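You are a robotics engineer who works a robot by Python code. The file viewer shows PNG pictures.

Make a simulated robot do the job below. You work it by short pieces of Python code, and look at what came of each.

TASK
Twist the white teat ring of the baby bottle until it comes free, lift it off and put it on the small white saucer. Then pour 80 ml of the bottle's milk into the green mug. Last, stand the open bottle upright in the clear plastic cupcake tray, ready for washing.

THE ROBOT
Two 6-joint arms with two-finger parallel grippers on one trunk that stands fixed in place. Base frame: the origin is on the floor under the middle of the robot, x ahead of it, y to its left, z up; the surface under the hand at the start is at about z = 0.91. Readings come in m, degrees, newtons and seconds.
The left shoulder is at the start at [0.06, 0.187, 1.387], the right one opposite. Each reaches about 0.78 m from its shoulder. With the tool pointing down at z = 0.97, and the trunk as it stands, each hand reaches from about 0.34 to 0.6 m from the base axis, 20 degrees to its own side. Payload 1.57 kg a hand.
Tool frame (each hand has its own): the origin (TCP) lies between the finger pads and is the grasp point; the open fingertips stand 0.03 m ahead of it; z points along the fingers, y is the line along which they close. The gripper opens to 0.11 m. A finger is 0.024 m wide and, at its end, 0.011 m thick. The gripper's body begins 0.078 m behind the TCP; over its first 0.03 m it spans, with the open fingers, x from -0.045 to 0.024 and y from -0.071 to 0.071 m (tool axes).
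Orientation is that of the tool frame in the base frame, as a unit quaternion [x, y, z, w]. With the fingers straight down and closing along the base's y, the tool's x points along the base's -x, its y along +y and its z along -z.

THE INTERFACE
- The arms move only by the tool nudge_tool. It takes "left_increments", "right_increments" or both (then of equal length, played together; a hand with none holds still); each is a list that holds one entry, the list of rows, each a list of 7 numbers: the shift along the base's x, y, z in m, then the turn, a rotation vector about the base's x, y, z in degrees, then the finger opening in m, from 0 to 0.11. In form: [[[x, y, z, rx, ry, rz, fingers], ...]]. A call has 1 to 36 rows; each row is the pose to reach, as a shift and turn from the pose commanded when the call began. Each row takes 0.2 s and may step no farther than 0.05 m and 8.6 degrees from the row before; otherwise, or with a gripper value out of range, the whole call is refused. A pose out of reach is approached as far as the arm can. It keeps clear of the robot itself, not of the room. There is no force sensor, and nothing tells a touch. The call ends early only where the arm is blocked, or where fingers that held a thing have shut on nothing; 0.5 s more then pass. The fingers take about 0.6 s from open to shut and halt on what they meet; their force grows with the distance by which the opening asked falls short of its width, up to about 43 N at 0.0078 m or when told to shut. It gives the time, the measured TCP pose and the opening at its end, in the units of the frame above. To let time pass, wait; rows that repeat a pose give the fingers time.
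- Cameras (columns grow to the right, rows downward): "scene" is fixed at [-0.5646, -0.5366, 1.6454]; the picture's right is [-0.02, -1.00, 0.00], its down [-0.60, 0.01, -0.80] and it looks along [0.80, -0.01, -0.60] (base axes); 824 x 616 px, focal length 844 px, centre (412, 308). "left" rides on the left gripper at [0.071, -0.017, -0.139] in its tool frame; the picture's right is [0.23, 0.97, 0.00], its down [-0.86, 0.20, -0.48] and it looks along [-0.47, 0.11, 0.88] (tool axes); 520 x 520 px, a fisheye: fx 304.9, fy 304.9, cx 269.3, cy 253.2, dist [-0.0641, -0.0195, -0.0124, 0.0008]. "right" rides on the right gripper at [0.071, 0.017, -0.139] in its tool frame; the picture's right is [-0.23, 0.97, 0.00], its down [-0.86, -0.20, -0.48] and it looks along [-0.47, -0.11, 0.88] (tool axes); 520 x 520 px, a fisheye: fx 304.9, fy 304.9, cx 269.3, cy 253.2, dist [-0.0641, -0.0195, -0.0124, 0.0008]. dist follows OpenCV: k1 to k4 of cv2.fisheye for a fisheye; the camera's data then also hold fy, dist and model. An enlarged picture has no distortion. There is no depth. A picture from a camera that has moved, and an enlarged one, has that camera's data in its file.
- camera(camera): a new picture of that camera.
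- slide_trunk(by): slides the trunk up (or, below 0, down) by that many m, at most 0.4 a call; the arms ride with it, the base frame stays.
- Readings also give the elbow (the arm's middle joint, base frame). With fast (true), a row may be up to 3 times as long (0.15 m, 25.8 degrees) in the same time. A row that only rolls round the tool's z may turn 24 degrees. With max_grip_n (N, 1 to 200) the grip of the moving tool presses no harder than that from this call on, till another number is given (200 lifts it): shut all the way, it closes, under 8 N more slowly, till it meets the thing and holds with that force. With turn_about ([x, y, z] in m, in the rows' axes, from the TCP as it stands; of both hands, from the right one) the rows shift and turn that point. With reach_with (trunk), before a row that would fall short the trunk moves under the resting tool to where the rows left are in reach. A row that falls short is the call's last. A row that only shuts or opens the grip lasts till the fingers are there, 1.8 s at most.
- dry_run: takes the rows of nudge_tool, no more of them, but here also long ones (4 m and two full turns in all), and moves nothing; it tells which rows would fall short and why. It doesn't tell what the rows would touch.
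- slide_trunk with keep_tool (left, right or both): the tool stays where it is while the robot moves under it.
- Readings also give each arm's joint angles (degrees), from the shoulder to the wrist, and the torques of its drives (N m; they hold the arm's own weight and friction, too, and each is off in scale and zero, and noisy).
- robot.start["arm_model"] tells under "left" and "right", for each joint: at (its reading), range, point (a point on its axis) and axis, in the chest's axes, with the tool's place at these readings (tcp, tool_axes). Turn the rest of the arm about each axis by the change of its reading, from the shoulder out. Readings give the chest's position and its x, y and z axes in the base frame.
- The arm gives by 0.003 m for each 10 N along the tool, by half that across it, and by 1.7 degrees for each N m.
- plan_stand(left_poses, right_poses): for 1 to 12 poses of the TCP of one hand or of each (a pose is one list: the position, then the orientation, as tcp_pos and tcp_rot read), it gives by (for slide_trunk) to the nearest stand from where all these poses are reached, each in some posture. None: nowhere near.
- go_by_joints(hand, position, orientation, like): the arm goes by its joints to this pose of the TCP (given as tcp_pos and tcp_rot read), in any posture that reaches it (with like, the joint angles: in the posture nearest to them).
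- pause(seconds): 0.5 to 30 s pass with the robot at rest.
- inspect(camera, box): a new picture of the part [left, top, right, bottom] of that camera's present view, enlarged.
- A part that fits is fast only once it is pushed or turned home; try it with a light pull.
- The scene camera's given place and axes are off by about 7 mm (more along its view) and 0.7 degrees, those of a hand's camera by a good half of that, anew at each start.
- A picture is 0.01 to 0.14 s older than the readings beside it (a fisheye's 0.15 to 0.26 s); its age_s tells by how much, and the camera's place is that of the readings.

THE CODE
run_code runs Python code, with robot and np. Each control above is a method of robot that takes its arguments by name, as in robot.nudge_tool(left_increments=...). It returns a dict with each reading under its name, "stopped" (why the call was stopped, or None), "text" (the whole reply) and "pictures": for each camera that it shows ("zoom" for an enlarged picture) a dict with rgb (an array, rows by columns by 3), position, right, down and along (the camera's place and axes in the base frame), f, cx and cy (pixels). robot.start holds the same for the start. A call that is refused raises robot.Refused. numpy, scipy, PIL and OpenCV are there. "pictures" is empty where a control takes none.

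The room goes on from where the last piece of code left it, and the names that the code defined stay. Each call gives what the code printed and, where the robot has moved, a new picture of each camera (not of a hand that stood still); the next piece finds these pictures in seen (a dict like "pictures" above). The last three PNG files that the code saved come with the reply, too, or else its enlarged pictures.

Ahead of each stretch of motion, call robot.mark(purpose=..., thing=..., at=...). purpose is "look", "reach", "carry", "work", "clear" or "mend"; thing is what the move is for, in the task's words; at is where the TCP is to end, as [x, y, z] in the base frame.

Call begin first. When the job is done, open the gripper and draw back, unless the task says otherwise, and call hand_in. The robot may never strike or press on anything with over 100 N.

Request:
begin()

```text
The code runs in /workdir/runs/start0.
time: 0.0
left_tcp_pos: [0.4339, -0.0174, 1.3251]
left_tcp_rot: [0.001, 1.0, 0.001, 0.0]
left_width: 0.1099
left_joint angles: [-28.5, 31.0, 0.0, 76.9, 0.0, 72.0, 28.5]
left_joint torques: [-0.68, -8.41, -0.24, -5.95, 0.03, 0.06, 0.0]
left_elbow: [0.2145, 0.1037, 1.615]
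right_tcp_pos: [0.2859, -0.3593, 1.2585]
right_tcp_rot: [0.0, 1.0, 0.001, -0.001]
right_width: 0.11
right_joint angles: [37.2, 10.3, 0.0, 126.1, 0.0, 43.6, -37.2]
right_joint torques: [-0.11, -4.23, -0.06, -4.02, -0.01, 0.1, -0.08]
right_elbow: [0.1267, -0.2371, 1.6643]
trunk travel left (down, up): [-0.915, 0.075]
chest position: [0.0012, -0.002, 1.3872]
chest axes: [[1.0, -0.0002, -0.0009], [0.0002, 1.0, 0.001], [0.0009, -0.001, 1.0]]
at 0 s; pictures: scene, right, left
```

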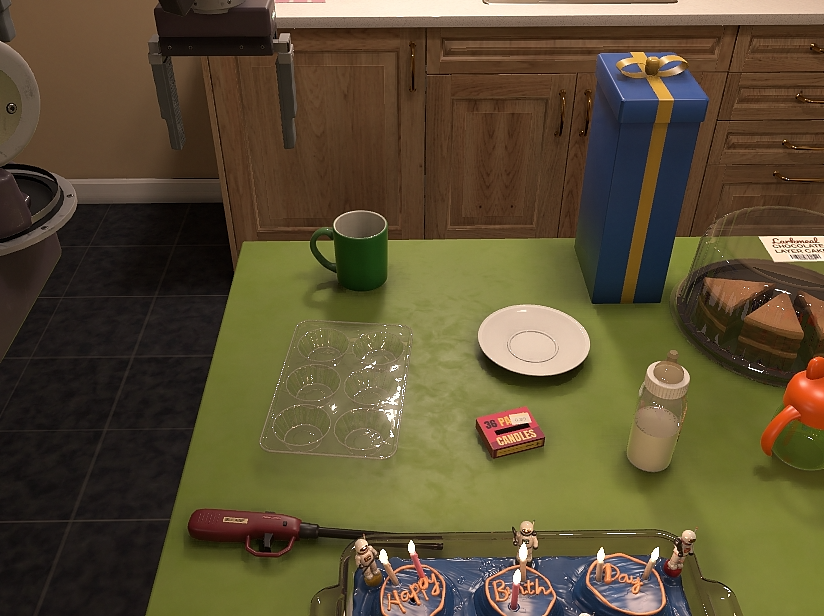

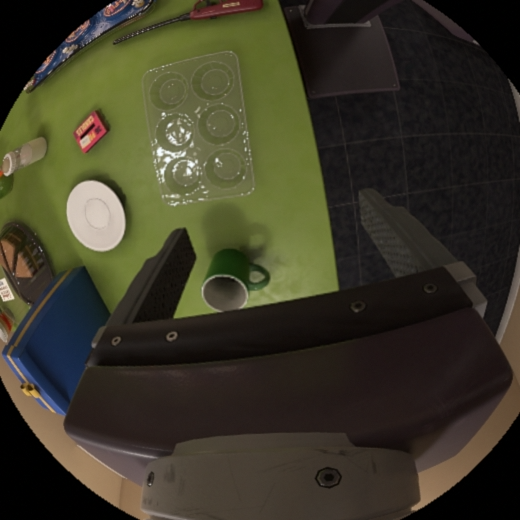

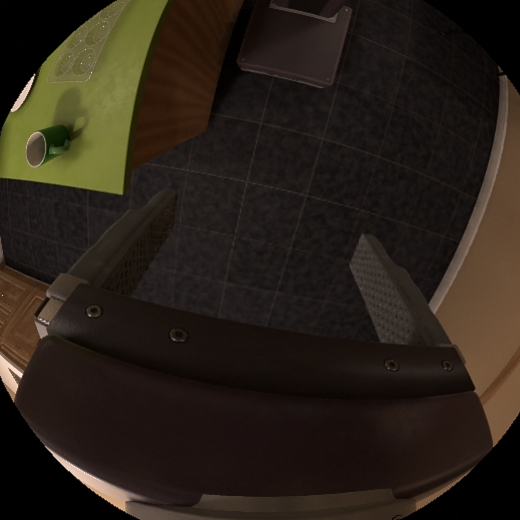

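```python
s=robot.start
print(s.keys())
for k,p in s['pictures'].items():
    print(k,{a:b for a,b in p.items() if a!='rgb'})
import pprint
pprint.pprint(s['arm_model'])
r=robot.inspect(camera='scene',box=[590,340,730,480])
print(r['text'])
z=r['pictures']['zoom']
print({a:b for a,b in z.items() if a!='rgb'}, z['rgb'].shape)
zb=z
r=robot.inspect(camera='scene',box=[250,300,430,480]); zt=r['pictures']['zoom']
r=robot.inspect(camera='scene',box=[290,190,410,310]); zm=r['pictures']['zoom']
```

```text
dict_keys(['stopped', 'text', 'time', 'left_tcp_pos', 'left_tcp_rot', 'left_width', 'left_joint angles', 'left_joint torques', 'left_elbow', 'right_tcp_pos', 'right_tcp_rot', 'right_width', 'right_joint angles', 'right_joint torques', 'right_elbow', 'trunk travel left (down, up)', 'chest position', 'chest axes', 'pictures', 'arm_model'])
scene {'position': array([-0.5646, -0.5366,  1.6454]), 'right': array([-0.0151, -0.9999,  0.    ]), 'down': array([-0.6043,  0.0091, -0.7967]), 'along': array([ 0.7966, -0.012 , -0.6044]), 'f': 843.9, 'cx': 412.0, 'cy': 308.0, 'age_s': 0.1}
right {'position': array([ 0.2139, -0.343 ,  1.3991]), 'right': array([2.275e-01, 9.738e-01, 3.000e-04]), 'down': array([ 0.8554, -0.1999,  0.4778]), 'along': array([ 0.4653, -0.1084, -0.8785]), 'f': 304.9, 'cx': 269.3, 'cy': 253.2, 'fy': 304.9, 'dist': array([-0.0641, -0.0195, -0.0124,  0.0008]), 'model': 'fisheye', 'age_s': 0.217}
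left {'position': array([ 0.3626, -0.0334,  1.4643]), 'right': array([-0.2272,  0.9739,  0.0017]), 'down': array([0.8563, 0.199 , 0.4767]), 'along': array([ 0.464 ,  0.1096, -0.879 ]), 'f': 304.9, 'cx': 269.3, 'cy': 253.2, 'fy': 304.9, 'dist': array([-0.0641, -0.0195, -0.0124,  0.0008]), 'model': 'fisheye', 'age_s': 0.247}
{'left': {'at': [-28.52, 31.04, 0.0, 76.94, 0.0, 72.02, 28.5],
          'axis': [[-0.0009, 0.001, 1.0],
                   [0.4774, 0.8787, -0.0005],
                   [0.0, 0.0, 0.0],
                   [0.4774, 0.8787, -0.0005],
                   [-0.836, 0.4544, 0.3075],
                   [0.4774, 0.8787, -0.0005],
                   [-0.0009, 0.0011, 1.0]],
          'point': [[0.0589, 0.1887, -0.0998],
                    [0.0588, 0.1888, 0.0002],
                    [0.0976, 0.1678, 0.0737],
                    [0.2132, 0.1051, 0.228],
                    [0.2894, 0.0636, 0.235],
                    [0.4323, -0.014, 0.1825],
                    [0.4324, -0.0141, 0.1125]],
          'range': [[-129.0, 129.0],
                    [-18.0, 155.0],
                    [0.0, 0.0],
                    [2.0, 147.0],
                    [-164.0, 164.0],
                    [-55.0, 115.0],
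                    [-172.0, 172.0]],
          'slides': [False, False, False, False, False, False, False],
          'tcp': [0.4325, -0.0143, -0.0605],
          'tool_axes': [[-1.0, 0.0004, -0.0009],
                        [0.0004, 1.0, -0.0011],
                        [0.0009, -0.0011, -1.0]]},
 'right': {'at': [37.24, 10.31, 0.0, 126.1, 0.0, 43.59, -37.24],
           'axis': [[0.0009, -0.001, -1.0],
                    [0.6052, 0.7961, -0.0003],
                    [0.0, 0.0, 0.0],
                    [0.6052, 0.7961, -0.0003],
                    [0.5495, -0.418, -0.7234],
                    [0.6052, 0.7961, -0.0003],
                    [0.0009, -0.0011, -1.0]],
           'point': [[0.0589, -0.186, -0.0994],
                     [0.0588, -0.1859, 0.0006],
                     [0.0709, -0.1951, 0.0849],
                     [0.1254, -0.2364, 0.2758],
                     [0.1888, -0.2847, 0.2407],
                     [0.2827, -0.3561, 0.1171],
                     [0.2828, -0.3562, 0.0471]],
           'range': [[-129.0, 129.0],
                     [-18.0, 155.0],
                     [0.0, 0.0],
                     [2.0, 147.0],
                     [-164.0, 164.0],
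                     [-55.0, 115.0],
                     [-172.0, 172.0]],
           'slides': [False, False, False, False, False, False, False],
           'tcp': [0.2829, -0.3564, -0.1259],
           'tool_axes': [[-1.0, 0.0, -0.0009],
                         [0.0, 1.0, -0.0011],
                         [0.0009, -0.0011, -1.0]]}}
4.40 times; it has an f, cx and cy of its own
{'position': array([-0.5646, -0.5366,  1.6454]), 'right': array([-0.0151, -0.9999,  0.    ]), 'down': array([-0.6043,  0.0091, -0.7967]), 'along': array([ 0.7966, -0.012 , -0.6044]), 'f': 3713.0, 'cx': -679.2, 'cy': -140.8, 'age_s': 0.1} (616, 824, 3)
at 0 s; pictures: 002_zoom.png, 003_zoom.png, 004_zoom.png
```

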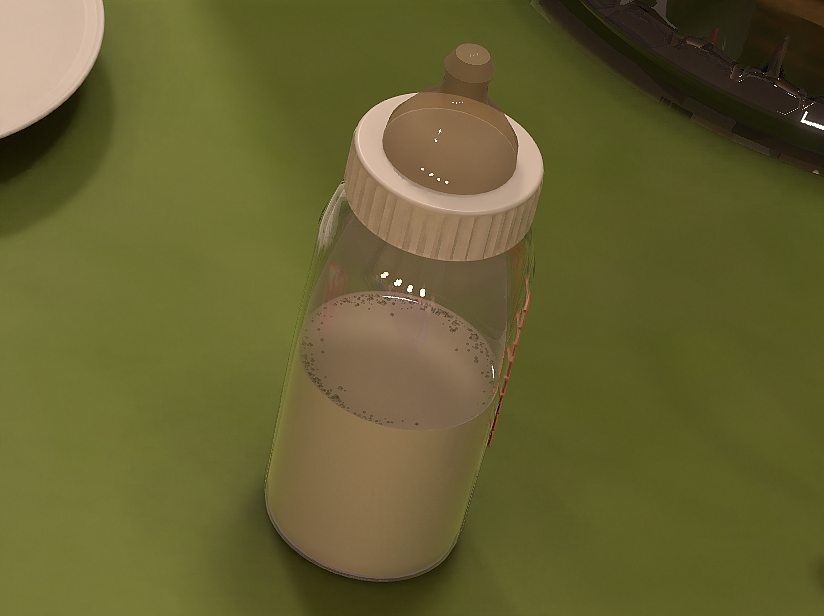

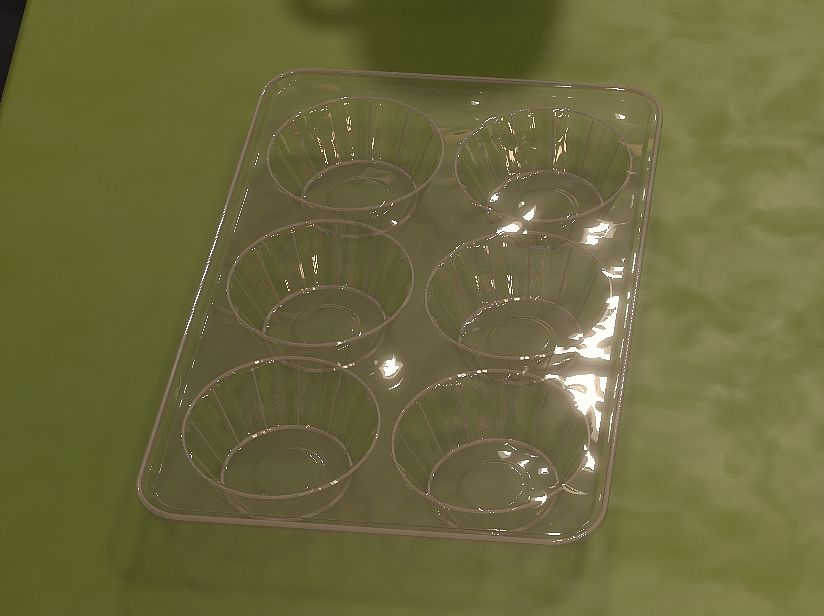

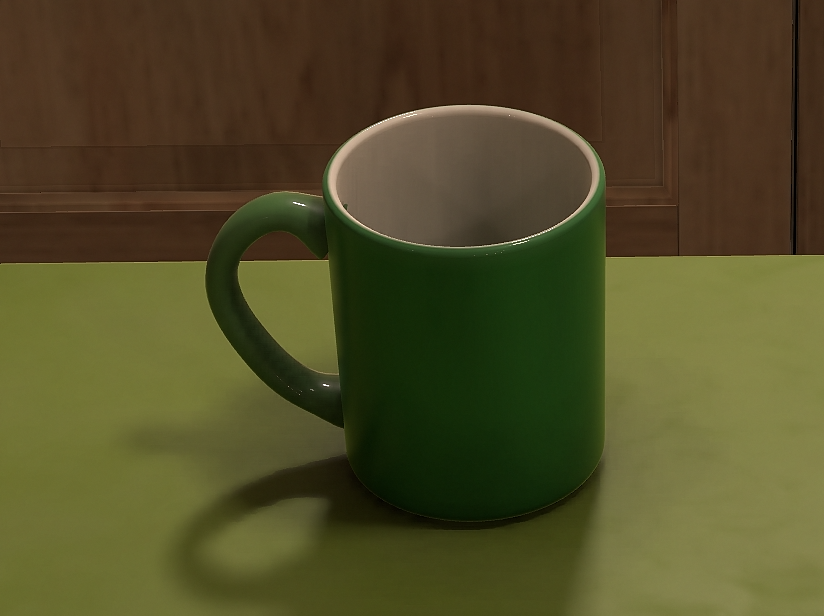

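```python
import cv2
from PIL import Image, ImageDraw
from scipy.spatial.transform import Rotation as R
from scipy.optimize import least_squares
def ray(p,u,v):
    if p.get('model')=='fisheye':
        K=np.array([[p['f'],0,p['cx']],[0,p['fy'],p['cy']],[0,0,1]])
        x,y=cv2.fisheye.undistortPoints(np.array([[[u,v]]],float),K,np.array(p['dist']))[0,0]
    else:
        x=(u-p['cx'])/p['f']; y=(v-p['cy'])/p.get('fy',p['f'])
    d=x*np.array(p['right'])+y*np.array(p['down'])+np.array(p['along'])
    return np.array(p['position']),d/np.linalg.norm(d)
def onz(p,u,v,z):
    o,d=ray(p,u,v); return o+d*(z-o[2])/d[2]
def proj(p,P):
    P=np.atleast_2d(P)-np.array(p['position'])
    c=np.stack([P@p['right'],P@p['down'],P@p['along']],1)
    if p.get('model')=='fisheye':
        r=np.hypot(c[:,0],c[:,1]); th=np.arctan2(r,c[:,2]); k=p['dist']
        td=th*(1+k[0]*th**2+k[1]*th**4+k[2]*th**6+k[3]*th**8)
        return np.stack([p['cx']+p['f']*td*c[:,0]/r,p['cy']+p['fy']*td*c[:,1]/r],1)
    return np.stack([p['cx']+p['f']*c[:,0]/c[:,2],p['cy']+p.get('fy',p['f'])*c[:,1]/c[:,2]],1)
def tri(obs):
    A=np.zeros((3,3));b=np.zeros(3);rs=[]
    for p,u,v in obs:
        o,d=ray(p,u,v);M=np.eye(3)-np.outer(d,d);A+=M;b+=M@o;rs.append((M,o))
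    X=np.linalg.solve(A,b)
    return X,[np.linalg.norm(M@(X-o)) for M,o in rs]
def zoom(cam,box):
    return robot.inspect(camera=cam,box=box)['pictures']['zoom']
np.set_printoptions(precision=4,suppress=True)
S0=s['pictures']['scene'];R0=s['pictures']['right'];L0=s['pictures']['left']
for n,uv in dict(bottle=(650,454),saucer=(534,345),mug=(363,274),tray=(340,385),corner=(244,241),edge=(147,615),box=(510,435),gift=(627,302),gift2=(593,303),jug=(805,450),cakeL=(340,540),cakeR=(700,540),lighter=(190,525),dome=(672,300)).items():
    print(n,onz(S0,*uv,0.91))
rb=zoom('right',[0,120,70,190]);rm=zoom('right',[190,235,280,325]);rt=zoom('right',[115,45,285,215])
print({a:b for a,b in rb.items() if a!='rgb'})
```

```text
bottle [ 0.1169 -0.8263  0.91  ]
saucer [ 0.3187 -0.7162  0.91  ]
mug [ 0.4914 -0.4779  0.91  ]
tray [ 0.2421 -0.4561  0.91  ]
corner [ 0.5872 -0.2834  0.91  ]
edge [-0.0864 -0.2855  0.91  ]
box [ 0.1501 -0.6653  0.91  ]
gift [ 0.4144 -0.8643  0.91  ]
gift2 [ 0.4127 -0.8144  0.91  ]
jug [ 0.1204 -1.0107  0.91  ]
cakeL [-0.0004 -0.4689  0.91  ]
cakeR [-0.0061 -0.8498  0.91  ]
lighter [ 0.0217 -0.3063  0.91  ]
dome [ 0.4182 -0.9311  0.91  ]
{'position': array([ 0.2139, -0.343 ,  1.3991]), 'right': array([0.2275, 0.9738, 0.0003]), 'down': array([ 0.8554, -0.1999,  0.4778]), 'along': array([ 0.4653, -0.1084, -0.8785]), 'f': 276.2, 'cx': 592.2, 'cy': 592.2, 'age_s': 0.217}
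at 0 s; pictures: 005_zoom.png, 006_zoom.png, 007_zoom.png
```

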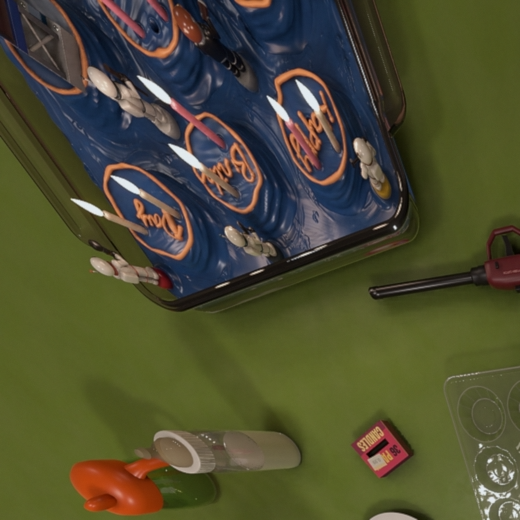

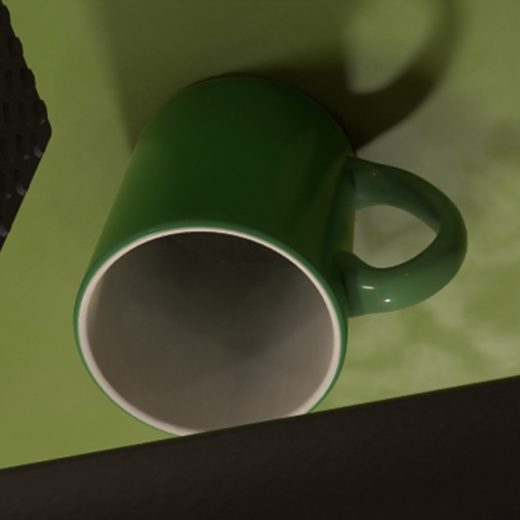

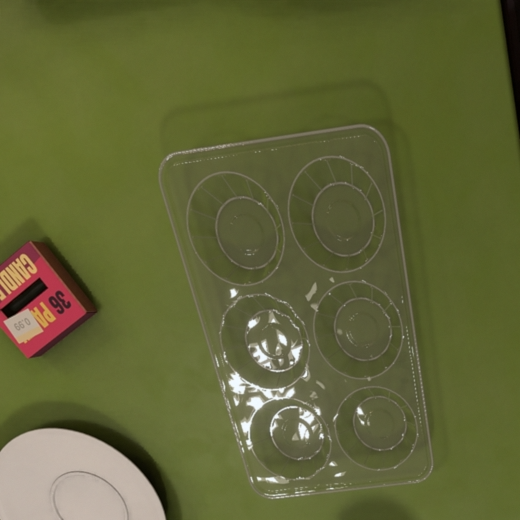

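```python
rb2=zoom('right',[8,140,48,180])
print({a:b for a,b in rb2.items() if a in('f','cx','cy')})
rs=zoom('right',[55,175,135,255])
zs=zoom('scene',[465,285,605,395])
```

```text
{'f': 863.5, 'cx': 1377.0, 'cy': 699.8}
at 0 s; pictures: 008_zoom.png, 009_zoom.png, 010_zoom.png
```

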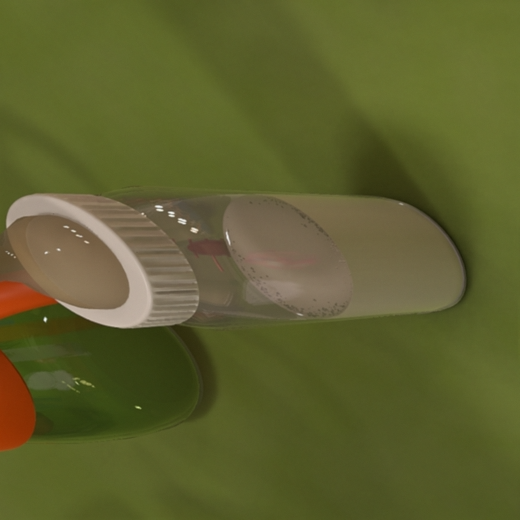

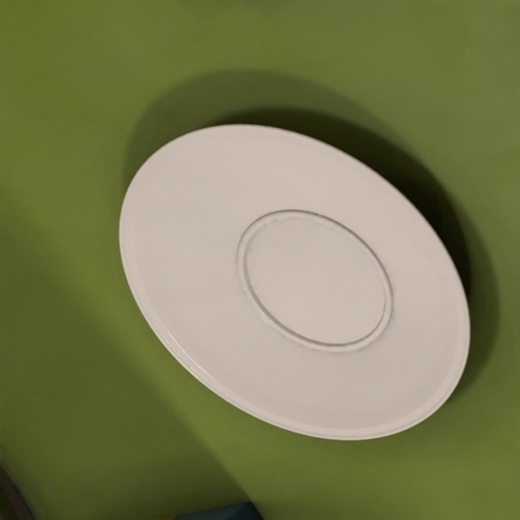

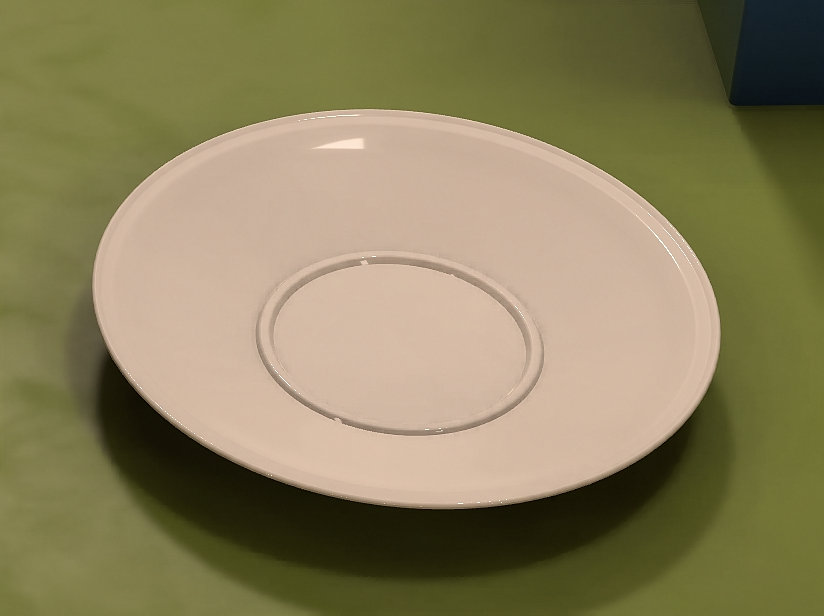

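```python
zg=zoom('scene',[120,0,330,160])
zbody=zoom('scene',[0,0,300,400])
zb6=zoom('scene',[605,370,708,473])
print({a:b for a,b in zb6.items() if a in('f','cx','cy')})
```

```text
{'f': 5046.9, 'cx': -1050.3, 'cy': -370.8}
at 0 s; pictures: 011_zoom.png, 012_zoom.png, 013_zoom.png
```

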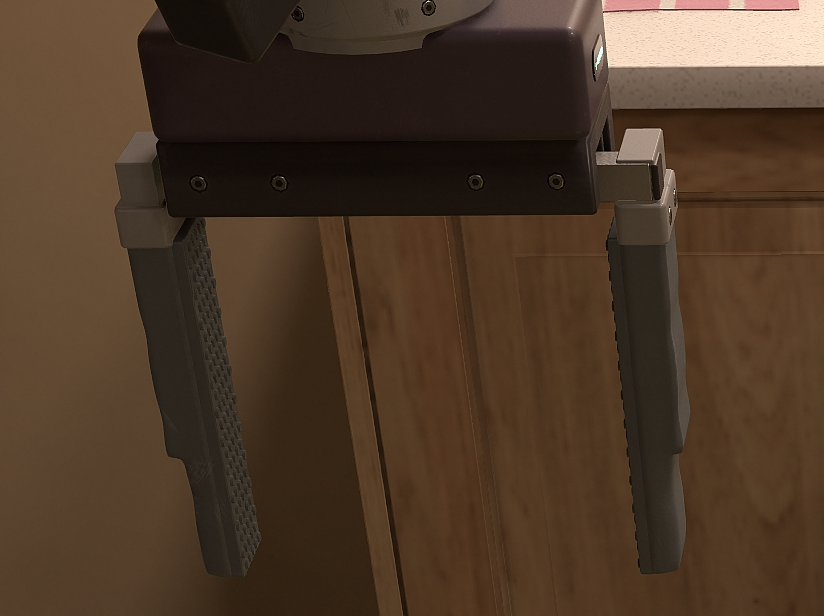

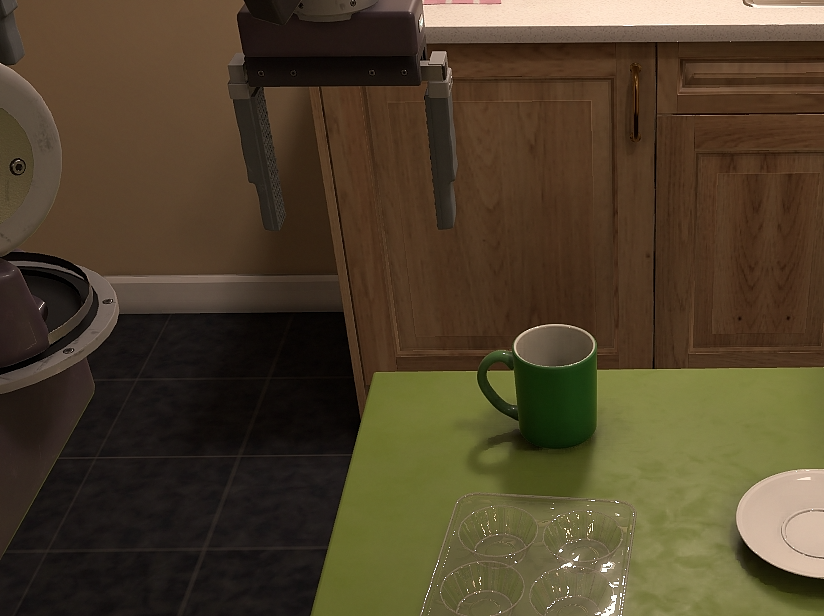

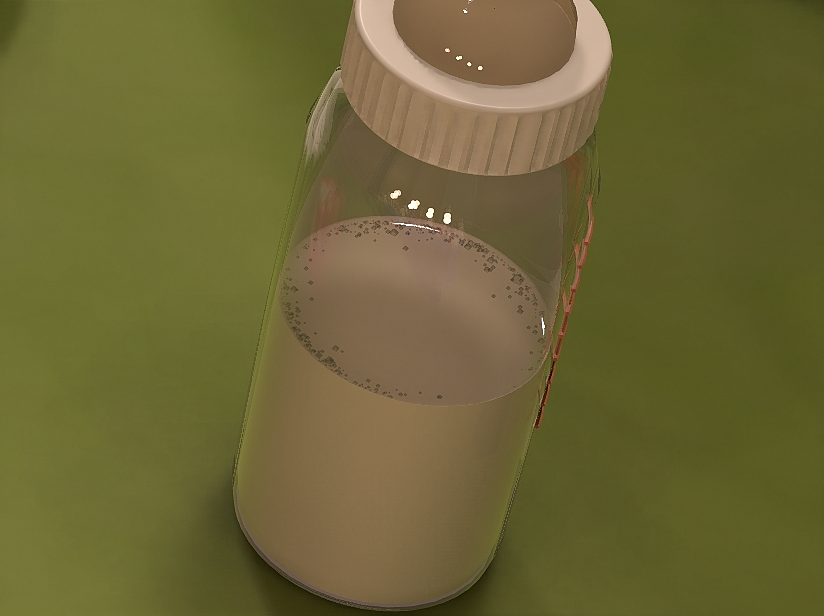

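```python
def adj(p,e):
    # e: 3 shift + 3 rot (rad), both in the camera's own axes
    q=dict(p); M=np.stack([p['right'],p['down'],p['along']],1)
    U,_,Vt=np.linalg.svd(M); M=U@Vt
    q['position']=np.array(p['position'])+M@e[:3]
    M2=M@R.from_rotvec(e[3:]).as_matrix()
    q['right'],q['down'],q['along']=M2.T
    return q
TH=np.linspace(0,2*np.pi,361)
def circ(c,r,ax=(0,0,1)):
    ax=np.array(ax,float);ax/=np.linalg.norm(ax)
    a=np.cross(ax,[1,0,0]) if abs(ax[0])<.9 else np.cross(ax,[0,1,0]);a/=np.linalg.norm(a);b=np.cross(ax,a)
    return np.array(c)+r*(np.outer(np.cos(TH),a)+np.outer(np.sin(TH),b))
def bbox(p,c,r,ax=(0,0,1)):
    uv=proj(p,circ(c,r,ax));return np.array([uv[:,0].min(),uv[:,0].max(),uv[:,1].min(),uv[:,1].max()])
N=np.nan
C={'saucer':([.31,-.71,.93,.075],[('s',zs,[92.5,720,109,509]),('r',rs,[119.5,470,124.5,440])]),
'saucer_in':([.31,-.71,.915,.03],[('s',zs,[256,544,251,N]),('r',rs,[236,394,209,352])]),
'mug':([.49,-.48,1.0,.04],[('s',zm,[327,599,105,247]),('r',rm,[78,342,227,N])]),
'cupNL':([.15,-.41,.94,.035],[('s',zt,[182,381,356,499]),('r',rt,[289,385,156,271])]),
'cupNR':([.15,-.49,.94,.035],[('s',zt,[391,591,369,514]),('r',rt,[187,285,172,284])]),
'cupML':([.22,-.41,.94,.035],[('s',zt,[227,414,220,347]),('r',rt,[314,404,280,379])]),
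'cupMR':([.22,-.49,.94,.035],[('s',zt,[425,613,231,360]),('r',rt,[220,310,293,389])]),
'cupFL':([.30,-.41,.94,.035],[('s',zt,[267,444,96,210]),('r',rt,[335,419,386,471])]),
'cupFR':([.30,-.49,.94,.035],[('s',zt,[455,633,107,222]),('r',rt,[248,331,397,480])]),
'botNL':([.15,-.41,.91,.025],[('s',zt,[221,354,426,520]),('r',rt,[312,374,183,256])]),
'botNR':([.15,-.49,.91,.025],[('s',zt,[426,559,439,534]),('r',rt,[216,278,197,269])]),
'ringtop':([.117,-.826,1.04,.023],[('s',zb,[354,544,N,214]),('r',rb2,[7,150,193,328])]),
'milk':([.117,-.826,.97,.025],[('s',zb6,[281,549,216,406]),('r',rb2,[223,353,195,317])]),
}
names=list(C)
def tcpT(r,h):
    T=np.eye(4);T[:3,:3]=R.from_quat(r[h+'_tcp_rot']).as_matrix();T[:3,3]=r[h+'_tcp_pos'];return T
TR0=tcpT(s,'right');TL0=tcpT(s,'left')
def res(x):
    es,er=x[:6],x[6:12];out=[es[:3]/np.array([.005,.005,.01]),es[3:]/np.radians(.5),er[:3]/.003,er[3:]/np.radians(.3)]
    for i,n in enumerate(names):
        c=x[12+4*i:16+4*i]
        for cam,p,bb in C[n][1]:
            d=bbox(adj(p,es if cam=='s' else er),c[:3],c[3])-np.array(bb);out.append(d[~np.isnan(d)]/1.0)
    # mid of the fingertips' near edges
    P=(TR0@np.array([[.009,.062,.03,1],[.009,-.062,.03,1]]).T).T[:,:3]
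    uv=proj(adj(zg,es),P).mean(0);out.append((uv-np.array([(221+662)/2,574]))/5)
    return np.concatenate(out)
x0=np.concatenate([np.zeros(12)]+[C[n][0] for n in names])
f=least_squares(res,x0,x_scale=1e-3)
print(f.cost,f.x[:3],np.degrees(f.x[3:6]),f.x[6:9],np.degrees(f.x[9:12]))
cov=np.linalg.inv(f.jac.T@f.jac)
for i,n in enumerate(names):print(n,f.x[12+4*i:16+4*i],np.sqrt(np.diag(cov))[12+4*i:16+4*i])
print(np.round(f.fun,1))
es,er=f.x[:6].copy(),f.x[6:12].copy()
```

```text
21.641079097501365 [-0.0005 -0.0044  0.001 ] [-0.2793  0.2496  0.2937] [-0.0019  0.0031 -0.0016] [ 0.3931 -0.0892 -0.1711]
saucer [ 0.3095 -0.7174  0.9268  0.0747] [0.0042 0.0041 0.0051 0.0008]
saucer_in [ 0.3094 -0.7173  0.9136  0.0346] [0.0042 0.0041 0.0052 0.0004]
mug [ 0.4825 -0.4826  1.0028  0.0382] [0.0055 0.0022 0.0043 0.0005]
cupNL [ 0.1508 -0.4202  0.9314  0.0341] [0.003  0.002  0.0048 0.0004]
cupNR [ 0.1428 -0.4928  0.931   0.0343] [0.003  0.0023 0.0048 0.0004]
cupML [ 0.2246 -0.4283  0.9308  0.0342] [0.0033 0.002  0.0048 0.0004]
cupMR [ 0.216  -0.5012  0.9312  0.0342] [0.0033 0.0023 0.0048 0.0004]
cupFL [ 0.2987 -0.4366  0.9308  0.0343] [0.0038 0.002  0.0049 0.0004]
cupFR [ 0.29   -0.5096  0.9309  0.0342] [0.0038 0.0023 0.0049 0.0004]
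botNL [ 0.1512 -0.4204  0.908   0.0229] [0.003  0.0021 0.005  0.0003]
botNR [ 0.143  -0.4926  0.9081  0.0229] [0.0031 0.0023 0.005  0.0003]
ringtop [ 0.1124 -0.8267  1.0367  0.0225] [0.0035 0.005  0.0041 0.0003]
milk [ 0.1121 -0.8268  0.9653  0.0248] [0.0036 0.0051 0.0048 0.0003]
[-0.1 -0.9  0.1 -0.6  0.5  0.6 -0.6  1.  -0.5  1.3 -0.3 -0.6 -0.4  0.7
  0.8 -1.   0.7 -0.3 -0.8  0.3 -0.1  0.1 -0.   0.3 -0.3 -0.1  0.1  0.1
 -0.  -1.   0.8  0.5 -0.5 -0.1  0.4 -0.4  0.8 -0.6 -1.   0.8 -0.6  0.9
  0.3 -0.4  0.7 -0.6 -0.2  0.1 -1.1  1.5 -0.5  0.   0.2 -0.1 -0.3 -0.5
  0.4 -0.  -0.2 -0.1  0.5 -0.3 -0.3 -0.3 -0.2  0.7 -0.5  0.3  0.1 -0.
  0.2 -0.7  0.4 -0.2  0.   0.1  0.  -0.1  0.1  0.1 -0.1 -0.1  1.  -0.8
 -0.7  0.7  0.   0.4 -0.6  0.5  1.  -0.6 -0.8  0.6  0.3  0.7 -0.6  0.1
  0.5 -0.5  0.1 -1.3  1.3  0.8 -0.7 -0.9  0.8  1.1 -1.   1.  -1.2 -0.7
  1.   0.3 -0.8]
at 0 s; pictures: none, as the robot has not moved
```

```python
def draw(p,circles=(),lines=(),scale=1,name='o.png'):
    im=Image.fromarray(p['rgb']).convert('RGB')
    if scale!=1: im=im.resize((int(im.width*scale),int(im.height*scale)),Image.LANCZOS)
    d=ImageDraw.Draw(im)
    for c in circles:
        uv=(proj(p,circ(*c))[::4])*scale
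        for u,v in uv: d.ellipse([u-.7,v-.7,u+.7,v+.7],fill=(0,255,255))
    for l in lines:
        uv=proj(p,np.array(l))*scale;d.line([tuple(a) for a in uv],fill=(255,0,255))
    im.save(name)
Zb=adj(zb,es);Zb6=adj(zb6,es);Rb2=adj(rb2,er);Sc=adj(S0,es);Rc=adj(R0,er)
B=np.array([.1123,-.8267])
def axd(p,u,v,c=B):
    o,d=ray(p,u,v);t=-((o[:2]-c)@d[:2])/(d[:2]@d[:2]);X=o+t*d;return np.linalg.norm(X[:2]-c),X[2]
print('outer',[np.round(axd(Zb6,*a),4) for a in [(233,490),(258,350),(290,190),(306,122),(325,85),(506,530),(532,435),(598,160)]])
print('outerR',[np.round(axd(Rb2,*a),4) for a in [(360,195),(150,186),(400,313),(220,326)]])
for z in (.904,.906,.908,.91): print(z,bbox(Zb6,[*B,z],.026),bbox(Rb2,[*B,z],.026))
for z in (1.018,1.020,1.022): print(z,bbox(Zb6,[*B,z],.0232),bbox(Rb2,[*B,z],.0232))
print('teat top',axd(Zb,473,53))
print('gift top',[onz(Sc,*a,1.19) for a in [(622,99),(708,97),(598,54),(678,54)]],'gift bottom',[onz(Sc,*a,.907) for a in [(593,303),(661,302),(575,250)]])
Rb=adj(rb,er)
print('jug knob',tri([(Sc,818,362),(Rb,88,505)]),'jug handle',tri([(Sc,766,440),(Rb,160,462)]))
print('flame',tri([(Sc,657,549),(Rb,72,199)]),tri([(Sc,524,544),(Rb,169,144)]),tri([(Sc,690,535),(Rb,97,264)]))
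print('flange',axd(Sc,77,195,np.array([.06,-.187])),axd(Sc,61,248,np.array([.06,-.187])),axd(Sc,0,360,np.array([.06,-.187])))
print('table edge',onz(Sc,244,241,.907),onz(Sc,147,615,.907),onz(Rc,339,290,.907),onz(Rc,279,0,.907))
draw(Zb,[([*B,.908],.026),([*B,.9653],.0248),([*B,1.0367],.0225),([*B,1.02],.0232),([*B,1.0],.026)],scale=1.5)
```

```text
outer [array([0.0249, 0.9063]), array([0.026 , 0.9451]), array([0.0266, 0.9874]), array([0.0264, 1.0049]), array([0.0245, 1.0147]), array([0.0264, 0.9159]), array([0.0264, 0.9423]), array([0.025 , 1.0134])]
outerR [array([0.0264, 0.9216]), array([0.0265, 1.0021]), array([0.0251, 0.9304]), array([0.0248, 1.0064])]
0.904 [223.7987 494.928  433.213  631.7384] [364.5023 478.3795 197.4365 311.1999]
0.906 [225.3421 496.8203 426.2578 624.7363] [360.4012 474.8297 197.271  311.4846]
0.908 [226.8892 498.7173 419.2859 617.7166] [356.2668 471.2518 197.104  311.7715]
0.91 [228.4402 500.6191 412.2972 610.6792] [352.0988 467.6457 196.9357 312.0606]
1.018 [333.8465 594.8993  18.1625 191.5521] [ 70.6062 211.0728 193.6386 324.5464]
1.02 [335.6505 597.0671  10.1403 183.4363] [ 63.7248 205.1472 193.4032 324.98  ]
1.022 [337.4592 599.2406   2.0974 175.2986] [ 56.7707 199.1612 193.1652 325.418 ]
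teat top (np.float64(5.3569389861312295e-05), np.float64(1.0685143107811736))
gift top [array([ 0.483, -0.835,  1.19 ]), array([ 0.4866, -0.9501,  1.19  ]), array([ 0.6437, -0.8349,  1.19  ]), array([ 0.6407, -0.9523,  1.19  ])] gift bottom [array([ 0.4118, -0.8196,  0.907 ]), array([ 0.4118, -0.919 ,  0.907 ]), array([ 0.5511, -0.8177,  0.907 ])]
jug knob (array([ 0.1345, -1.0004,  1.0326]), [np.float64(0.0008975179718883695), np.float64(0.00089751797188798)]) jug handle (array([ 0.0939, -0.9507,  0.9606]), [np.float64(0.007805642023178925), np.float64(0.007805642023178878)])
flame (array([-0.0887, -0.7694,  1.0059]), [np.float64(0.0006668672781918992), np.float64(0.0006668672781918899)]) (array([-0.087 , -0.6472,  1.0141]), [np.float64(0.0002539994114632032), np.float64(0.0002539994114632028)]) (array([-0.062 , -0.8101,  0.9894]), [np.float64(4.7146897055213124e-05), np.float64(4.7146897055177474e-05)])
flange (np.float64(0.07631896652157351), np.float64(1.2787721998600814)) (np.float64(0.051168067891023725), np.float64(1.229287447323066)) (np.float64(0.02871178087824688), np.float64(1.1293581930855052))
table edge [ 0.5899 -0.2892  0.907 ] [-0.0823 -0.2858  0.907 ] [ 0.5871 -0.2877  0.907 ] [ 0.014  -0.2834  0.907 ]
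at 0 s; pictures: o.png
```

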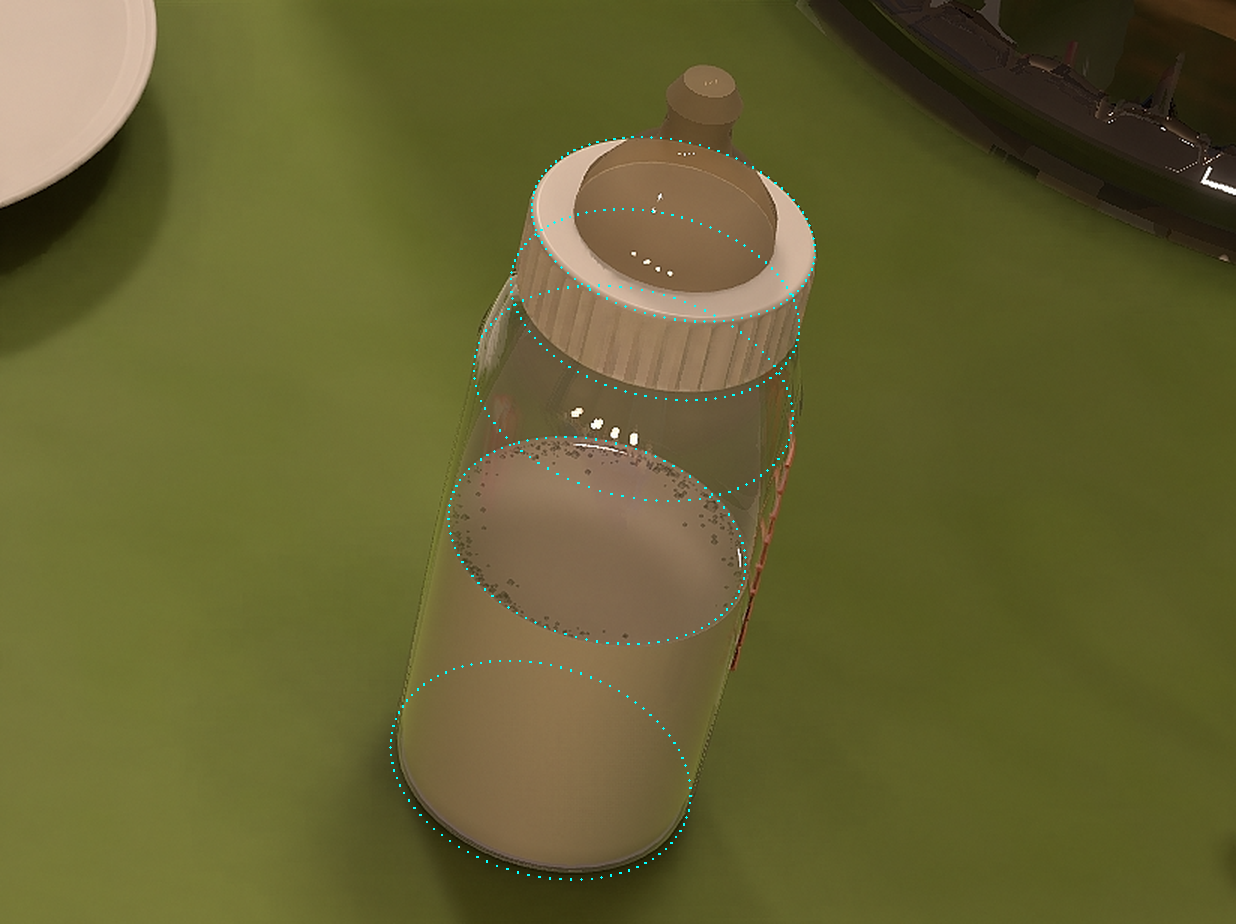

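```python
AM=s['arm_model'];CH=np.array(s['chest axes']).T;CP=np.array(s['chest position'])
IDX=[0,1,3,4,5,6]
def fk(h,q,hz,pts=False):
    m=AM[h];Rm=np.eye(3);t=np.zeros(3);P=[]
    for i in IDX:
        a=np.array(m['axis'][i]);a/=np.linalg.norm(a);p=np.array(m['point'][i])
        P.append(Rm@p+t)
        Ri=R.from_rotvec(a*np.radians(q[i]-m['at'][i])).as_matrix()
        t=Rm@(p-Ri@p)+t;Rm=Rm@Ri
    c=np.array([CP[0],CP[1],hz])
    T=np.eye(4);T[:3,:3]=CH@Rm@np.array(m['tool_axes']).T;T[:3,3]=c+CH@(Rm@np.array(m['tcp'])+t)
    if pts:return T,[c+CH@p for p in P]
    return T
def ik(h,T,hz,q0):
    def e(x):
        q=np.zeros(7);q[IDX]=x;F=fk(h,q,hz)
        return np.concatenate([(F[:3,3]-T[:3,3])*1000,R.from_matrix(F[:3,:3]@T[:3,:3].T).as_rotvec()*200])
    rg=np.array(AM[h]['range'])[IDX].copy();rg[2,0]=15
    x0=np.clip(np.array(q0,float)[IDX],rg[:,0]+.1,rg[:,1]-.1)
    f=least_squares(e,x0,bounds=(rg[:,0],rg[:,1]),max_nfev=60)
    q=np.zeros(7);q[IDX]=f.x;return q,np.linalg.norm(f.fun)
def mkT(Rm,p):
    T=np.eye(4);T[:3,:3]=Rm;T[:3,3]=p;return T
def Rz(a):return R.from_euler('z',a,degrees=True).as_matrix()
def Rax(ax,a):return R.from_rotvec(np.array(ax)/np.linalg.norm(ax)*np.radians(a)).as_matrix()
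DOWN=np.diag([-1.,1,-1])
def Rdown(az,tilt): # fingers lean by tilt toward azimuth az; camera on the near side
    return Rz(az)@Rax([0,1,0],-tilt)@DOWN
def Rside(az,pitch=0): # camera up
    return Rz(az)@Rax([0,1,0],pitch)@np.array([[0,0,1.],[0,-1,0],[1,0,0]])
print(fk('left',s['left_joint angles'],1.3872)[:3,3],s['left_tcp_pos'],fk('right',s['right_joint angles'],1.3872)[:3,3],s['right_tcp_pos'])
MUG=np.array([.4825,-.4826,1.003])
def pourT(az,tilt,lip,hg=.065,dz=.012):
    R0_=Rside(az);z=R0_[:,2];Rm=Rax(z,-tilt)@R0_
    lt=np.array([.128-hg,-.019,dz])
    return mkT(Rm,lip-Rm@lt)
for hz in (1.10,1.13,1.16):
    print('hz',hz)
    for az in (-70,-75,-80,-85):
        d=Rz(az+90)@np.array([1,0,0]);z=Rz(az)@np.array([1,0,0])
        lip=MUG-.015*d-.005*z+[0,0,.022]
        print(' pour',az,[ (np.round(q),round(e,1)) for q,e in [ik('left',pourT(az,t,lip),hz,[-55,80,0,40,140*sg,30,0]) for t,sg in ((87,1),(87,-1))]])
    for n,c,az in (('hand',[.37,-.45,1.03],-85),('FL',[.2987,-.4366,.977],-90),('FR',[.29,-.5096,.985],-90)):
        Rm=Rside(az);T=mkT(Rm,np.array(c)-.012*Rm[:,2])
        print(' ',n,[(np.round(q),round(e,1)) for q,e in [ik('left',T,hz,[-55,70,0,60,140*sg,50,0]) for sg in (1,-1)]])
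    for t in (30,35,40):
        Rm=Rdown(-85.3,t);T=mkT(Rm,np.array([*B,1.03])-.02*Rm[:,2]);q,e=ik('right',T,hz,[85,50,0,50,0,50,0]);print('  pick',t,np.round(q),round(e,1))
    for t in (10,12,15):
        Rm=Rdown(-64.8,t);T=mkT(Rm,np.array([.3075,-.713,.917])-.03*Rm[:,2]);q,e=ik('right',T,hz,[65,50,0,50,0,50,0]);print('  saucer',t,np.round(q),round(e,1))
```

```text
[ 0.434  -0.0164  1.3268] [0.4339, -0.0174, 1.3251] [ 0.284  -0.3582  1.2607] [0.2859, -0.3593, 1.2585]
hz 1.1
 pour -70 [(array([-60.,  77.,   0.,  43., 160.,  31., 104.]), np.float64(0.0)), (array([ -65.,   88.,    0.,   15., -164.,   12.,   71.]), np.float64(36.7))]
 pour -75 [(array([-58.,  76.,   0.,  44., 148.,  34., 115.]), np.float64(0.0)), (array([ -65.,   88.,    0.,   15., -164.,   10.,   71.]), np.float64(54.7))]
 pour -80 [(array([-55.,  77.,   0.,  42., 136.,  38., 124.]), np.float64(0.0)), (array([ -65.,   87.,    0.,   15., -164.,    7.,   70.]), np.float64(72.8))]
 pour -85 [(array([-52.,  79.,   0.,  38., 125.,  41., 134.]), np.float64(0.0)), (array([-52.,  79.,   0.,  38., -55., -41., -46.]), np.float64(0.0))]
  hand [(array([-53.,  67.,   0.,  67., 138.,  53.,  28.]), np.float64(0.0)), (array([ -69.,   61.,    0.,   75., -164.,   41.,  -13.]), np.float64(96.8))]
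  FL [(array([-57.,  69.,   0.,  80., 143.,  64.,  19.]), np.float64(0.0)), (array([ -76.,   64.,    0.,   87., -164.,   58.,   -9.]), np.float64(100.9))]
  FR [(array([-62.,  78.,   0.,  53., 142.,  48.,  28.]), np.float64(0.0)), (array([ -76.,   74.,    0.,   58., -164.,   38.,  -13.]), np.float64(86.9))]
  pick 30 [85. 57.  0. 34.  0. 59. -0.] 0.0
  pick 35 [85. 49.  0. 53.  0. 43. -0.] 0.0
  pick 40 [85. 44.  0. 65.  0. 31. -0.] 0.0
  saucer 10 [65. 71.  0. 22. -0. 78.  0.] 0.0
  saucer 12 [65. 64.  0. 37. -0. 67.  0.] 0.0
  saucer 15 [65. 58.  0. 49. -0. 58.  0.] 0.0
hz 1.13
 pour -70 [(array([-60.,  82.,   0.,  39., 161.,  32., 103.]), np.float64(0.0)), (array([ -65.,   92.,    0.,   15., -164.,   16.,   72.]), np.float64(36.6))]
 pour -75 [(array([-58.,  81.,   0.,  40., 149.,  35., 113.]), np.float64(0.0)), (array([ -65.,   91.,    0.,   15., -164.,   14.,   71.]), np.float64(54.9))]
 pour -80 [(array([-55.,  82.,   0.,  38., 137.,  38., 123.]), np.float64(0.0)), (array([ -65.,   90.,    0.,   15., -164.,   11.,   71.]), np.float64(73.3))]
 pour -85 [(array([-52.,  84.,   0.,  33., 125.,  41., 134.]), np.float64(0.0)), (array([ -65.,   89.,    0.,   15., -164.,    8.,   70.]), np.float64(91.5))]
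  hand [(array([-53.,  72.,   0.,  65., 139.,  54.,  27.]), np.float64(0.0)), (array([ -70.,   65.,    0.,   73., -164.,   44.,  -12.]), np.float64(98.0))]
  FL [(array([-57.,  74.,   0.,  76., 143.,  65.,  18.]), np.float64(0.0)), (array([ -76.,   69.,    0.,   84., -164.,   61.,   -8.]), np.float64(101.5))]
  FR [(array([-62.,  84.,   0.,  48., 142.,  48.,  28.]), np.float64(0.0)), (array([ -76.,   80.,    0.,   52., -164.,   39.,  -13.]), np.float64(87.5))]
  pick 30 [85. 56.  0. 42.  0. 52. -0.] 0.0
  pick 35 [85. 50.  0. 57.  0. 38. -0.] 0.0
  pick 40 [85. 46.  0. 68.  0. 26. -0.] 0.0
  saucer 10 [65. 70.  0. 30. -0. 70.  0.] 0.0
  saucer 12 [65. 65.  0. 41. -0. 62.  0.] 0.0
  saucer 15 [65. 60.  0. 52. -0. 53.  0.] 0.0
hz 1.16
 pour -70 [(array([-60.,  88.,   0.,  32., 161.,  31., 104.]), np.float64(0.0)), (array([ -66.,   95.,    0.,   15., -164.,   19.,   72.]), np.float64(36.4))]
 pour -75 [(array([-58.,  87.,   0.,  34., 148.,  35., 114.]), np.float64(0.0)), (array([ -66.,   94.,    0.,   15., -164.,   17.,   72.]), np.float64(54.8))]
 pour -80 [(array([-55.,  88.,   0.,  31., 137.,  38., 124.]), np.float64(0.0)), (array([ -65.,   94.,    0.,   15., -164.,   16.,   71.]), np.float64(73.3))]
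 pour -85 [(array([-52.,  93.,   0.,  22., 123.,  40., 137.]), np.float64(0.0)), (array([ -65.,   93.,    0.,   15., -164.,   13.,   71.]), np.float64(91.7))]
  hand [(array([-53.,  77.,   0.,  61., 140.,  55.,  26.]), np.float64(0.0)), (array([ -70.,   71.,    0.,   70., -164.,   47.,  -11.]), np.float64(98.9))]
  FL [(array([-57.,  79.,   0.,  71., 143.,  66.,  17.]), np.float64(0.0)), (array([ -76.,   75.,    0.,   80., -164.,   63.,   -7.]), np.float64(101.9))]
  FR [(array([-62.,  91.,   0.,  40., 141.,  48.,  28.]), np.float64(0.0)), (array([ -75.,  102.,    0.,   15., -164.,   26.,  -15.]), np.float64(85.1))]
  pick 30 [85. 57.  0. 47.  0. 46. -0.] 0.0
  pick 35 [85. 52.  0. 61.  0. 32. -0.] 0.0
  pick 40 [85. 49.  0. 71.  0. 21. -0.] 0.0
  saucer 10 [65. 72.  0. 33. -0. 65.  0.] 0.0
  saucer 12 [65. 67.  0. 43. -0. 58.  0.] 0.0
  saucer 15 [65. 63.  0. 53. -0. 49.  0.] 0.0
at 0 s; pictures: none, as the robot has not moved
```

```python
from scipy.spatial.transform import Slerp
from scipy.interpolate import CubicSpline
cmd={};wid={'left':.11,'right':.11}
def rowsof(h,Ts,ws=None):
    T0=cmd[h];out=[]
    if ws is None: ws=wid[h]
    ws=np.broadcast_to(ws,len(Ts))
    for T,w in zip(Ts,ws):
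        out.append([*map(float,T[:3,3]-T0[:3,3]),*map(float,R.from_matrix(T[:3,:3]@T0[:3,:3].T).as_rotvec(degrees=True)),float(w)])
    return [out]
def steps(h,Ts):
    A=[cmd[h]]+list(Ts)
    return max(np.linalg.norm(b[:3,3]-a[:3,3]) for a,b in zip(A,A[1:])),max(np.degrees(R.from_matrix(b[:3,:3]@a[:3,:3].T).magnitude()) for a,b in zip(A,A[1:]))
def rep(r):
    print('t',r['time'],'stopped',r['stopped'],'chest',r['chest position'][2])
    for h in ('left','right'):
        T=tcpT(r,h);print(h,T[:3,3],'err mm',np.round((T[:3,3]-cmd[h][:3,3])*1000,1),'deg',np.round(R.from_matrix(T[:3,:3]@cmd[h][:3,:3].T).as_rotvec(degrees=True),2),'w',r[h+'_width'],'q',r[h+'_joint angles'],'tq',r[h+'_joint torques'])
def go(left=None,right=None,lw=None,rw=None,**kw):
    global last
    a={}
    if left is not None:a['left_increments']=rowsof('left',left,lw)
    if right is not None:a['right_increments']=rowsof('right',right,rw)
    r=robot.nudge_tool(**a,**kw);last=r
    for h,Ts in (('left',left),('right',right)):
        if Ts is not None: cmd[h]=Ts[-1].copy();wid[h]=a[h+'_increments'][0][-1][6]
    rep(r)
    if r['stopped']:print(r['text'])
    return r
def dry(left=None,right=None,lw=None,rw=None):
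    a={}
    if left is not None:a['left_increments']=rowsof('left',left,lw)
    if right is not None:a['right_increments']=rowsof('right',right,rw)
    r=robot.dry_run(**a);print(r['text']);return r
def ease(n,a=.3):
    t=(np.arange(n*20)+.5)/(n*20);v=np.minimum(1,np.minimum(t,1-t)/a);v=np.sin(v*np.pi/2)**2*.5+v*.5
    u=np.cumsum(v);return (u/u[-1])[19::20]
def bez(P,u):
    P=[np.array(p,float) for p in P]
    while len(P)>1:P=[a*(1-u)+b*u for a,b in zip(P,P[1:])]
    return P[0]
def path(T0,T1,n,via=(),a=.3,rot=(0,1)):
    sl=Slerp([0,1],R.from_matrix([T0[:3,:3],T1[:3,:3]]))
    return [mkT(sl(float(np.clip((u-rot[0])/(rot[1]-rot[0]),0,1))).as_matrix(),bez([T0[:3,3],*via,T1[:3,3]],u)) for u in ease(n,a)]
def track(h,Ts,hz,q):
    out=[]
    for T in Ts:
        q,e=ik(h,T,hz,q);out.append([*q,e])
    return np.round(out,1)
Rp=Rdown(-85.3,32);Tg=mkT(Rp,np.array([*B,1.023])-.03*Rp[:,2]);Tpre=mkT(Rp,Tg[:3,3]-.065*Rp[:,2])
robot.mark(purpose='reach',thing='baby bottle',at=Tg[:3,3].tolist())
r=robot.slide_trunk(by=-.255,keep_tool='right');last=r;print(r['text'])
cmd['left']=mkT(DOWN,r['left_tcp_pos']);cmd['right']=mkT(DOWN,r['right_tcp_pos'])
P1=path(cmd['right'],Tpre,16,via=[Tpre[:3,3]-.08*Rp[:,2]])
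print(steps('right',P1));print(track('right',P1,r['chest position'][2],r['right_joint angles']))
dry(right=P1)
```

```text
time: 4.2
left_tcp_pos: [0.4351, -0.017, 1.0716]
left_tcp_rot: [0.001, 1.0, 0.001, 0.0]
left_width: 0.1099
left_joint angles: [-28.5, 31.0, 0.0, 77.0, 0.0, 72.1, 28.5]
left_joint torques: [-0.6, -8.67, -0.18, -5.87, 0.06, 0.05, 0.01]
left_elbow: [0.216, 0.1068, 1.3601]
right_tcp_pos: [0.2849, -0.3589, 1.2596]
right_tcp_rot: [0.0, 1.0, 0.001, -0.002]
right_width: 0.11
right_joint angles: [37.4, 2.0, 0.0, 75.5, 0.0, 102.5, -37.3]
right_joint torques: [0.31, -3.36, -0.03, -4.95, -0.01, 0.22, -0.13]
right_elbow: [0.0961, -0.2122, 1.4175]
trunk travel left (down, up): [-0.66, 0.33]
chest position: [0.0007, -0.0009, 1.1319]
chest axes: [[1.0, 0.0, -0.0008], [0.0, 1.0, 0.001], [0.0008, -0.001, 1.0]]
(np.float64(0.060649825839800615), np.float64(8.037058687630605))
[[ 38.2   2.1   0.   75.9  -0.  101.8 -37.7   0. ]
 [ 42.    2.1   0.   76.9  -0.   99.9 -39.5   0. ]
 [ 49.    2.8   0.   78.1   0.2  96.4 -42.6   0. ]
 [ 57.9   5.1   0.   78.3   0.8  91.6 -45.6   0. ]
 [ 66.5   9.3   0.   76.6   2.   86.3 -47.3   0. ]
 [ 73.3  14.5   0.   73.3   3.3  81.5 -46.7   0. ]
 [ 78.1  20.    0.   69.3   4.6  77.3 -44.4   0. ]
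 [ 81.6  25.2   0.   65.1   5.5  73.4 -40.7   0. ]
 [ 84.   29.9   0.   61.4   6.   69.5 -35.8   0. ]
 [ 85.5  33.8   0.   58.8   6.1  65.3 -29.9   0. ]
 [ 86.2  36.8   0.   57.6   5.5  60.6 -23.1   0. ]
 [ 86.4  38.7   0.   58.    4.3  55.6 -15.7   0. ]
 [ 86.1  39.6   0.   59.5   2.7  51.1  -8.8   0. ]
 [ 85.7  39.9   0.   61.    1.2  48.   -3.6   0. ]
 [ 85.4  40.    0.   61.9   0.3  46.3  -0.8   0. ]
 [ 85.3  40.    0.   62.1   0.   45.9  -0.    0. ]]
every row is in reach
at 4 s; pictures: scene, left
```

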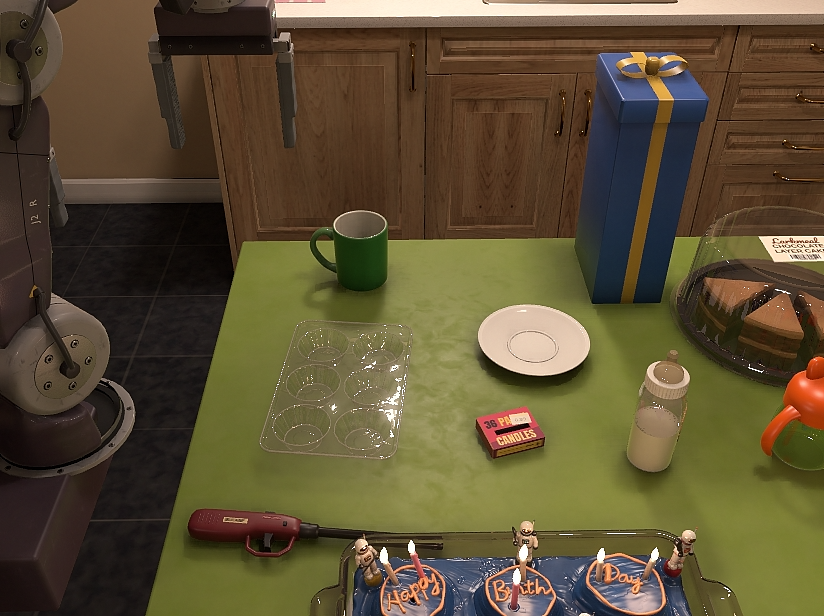

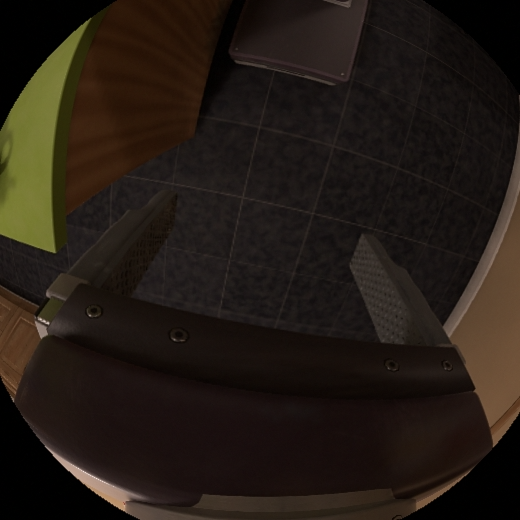

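```python
CP[:2]=[.0007,-.0009]
P1=path(cmd['right'],Tpre,20,via=[Tpre[:3,3]-.08*Rp[:,2]])
print(steps('right',P1))
r=go(right=P1,rw=np.linspace(.11,.08,20))
r1=r;TR1=tcpT(r,'right')
R1=robot.camera(camera='right')['pictures']['right']
print(proj(adj(R1,er),[[*B,.907],[*B,1.03],[*B,1.0685]]))
```

```text
(np.float64(0.0484346273990981), np.float64(6.429646950104506))
t 9.3 stopped None chest 1.1325
left [ 0.4347 -0.017   1.0715] err mm [-0.4  0.  -0.1] deg [ 0.11  0.   -0.11] w 0.1099 q [-28.4, 31.0, 0.0, 77.2, 0.0, 71.9, 28.4] tq [-0.78, -8.47, -0.28, -6.01, 0.03, 0.07, 0.0]
right [ 0.1076 -0.7756  1.1042] err mm [-0.6  0.9  0.6] deg [0.1  0.21 0.13] w 0.0802 q [85.3, 38.9, 0.0, 63.6, -0.2, 45.3, 0.0] tq [0.17, -8.77, -0.05, -5.55, 0.02, -0.83, -0.12]
[[259.1996 116.158 ]
 [273.2903 199.0158]
 [279.7807 238.9088]]
at 9 s; pictures: scene, right
```

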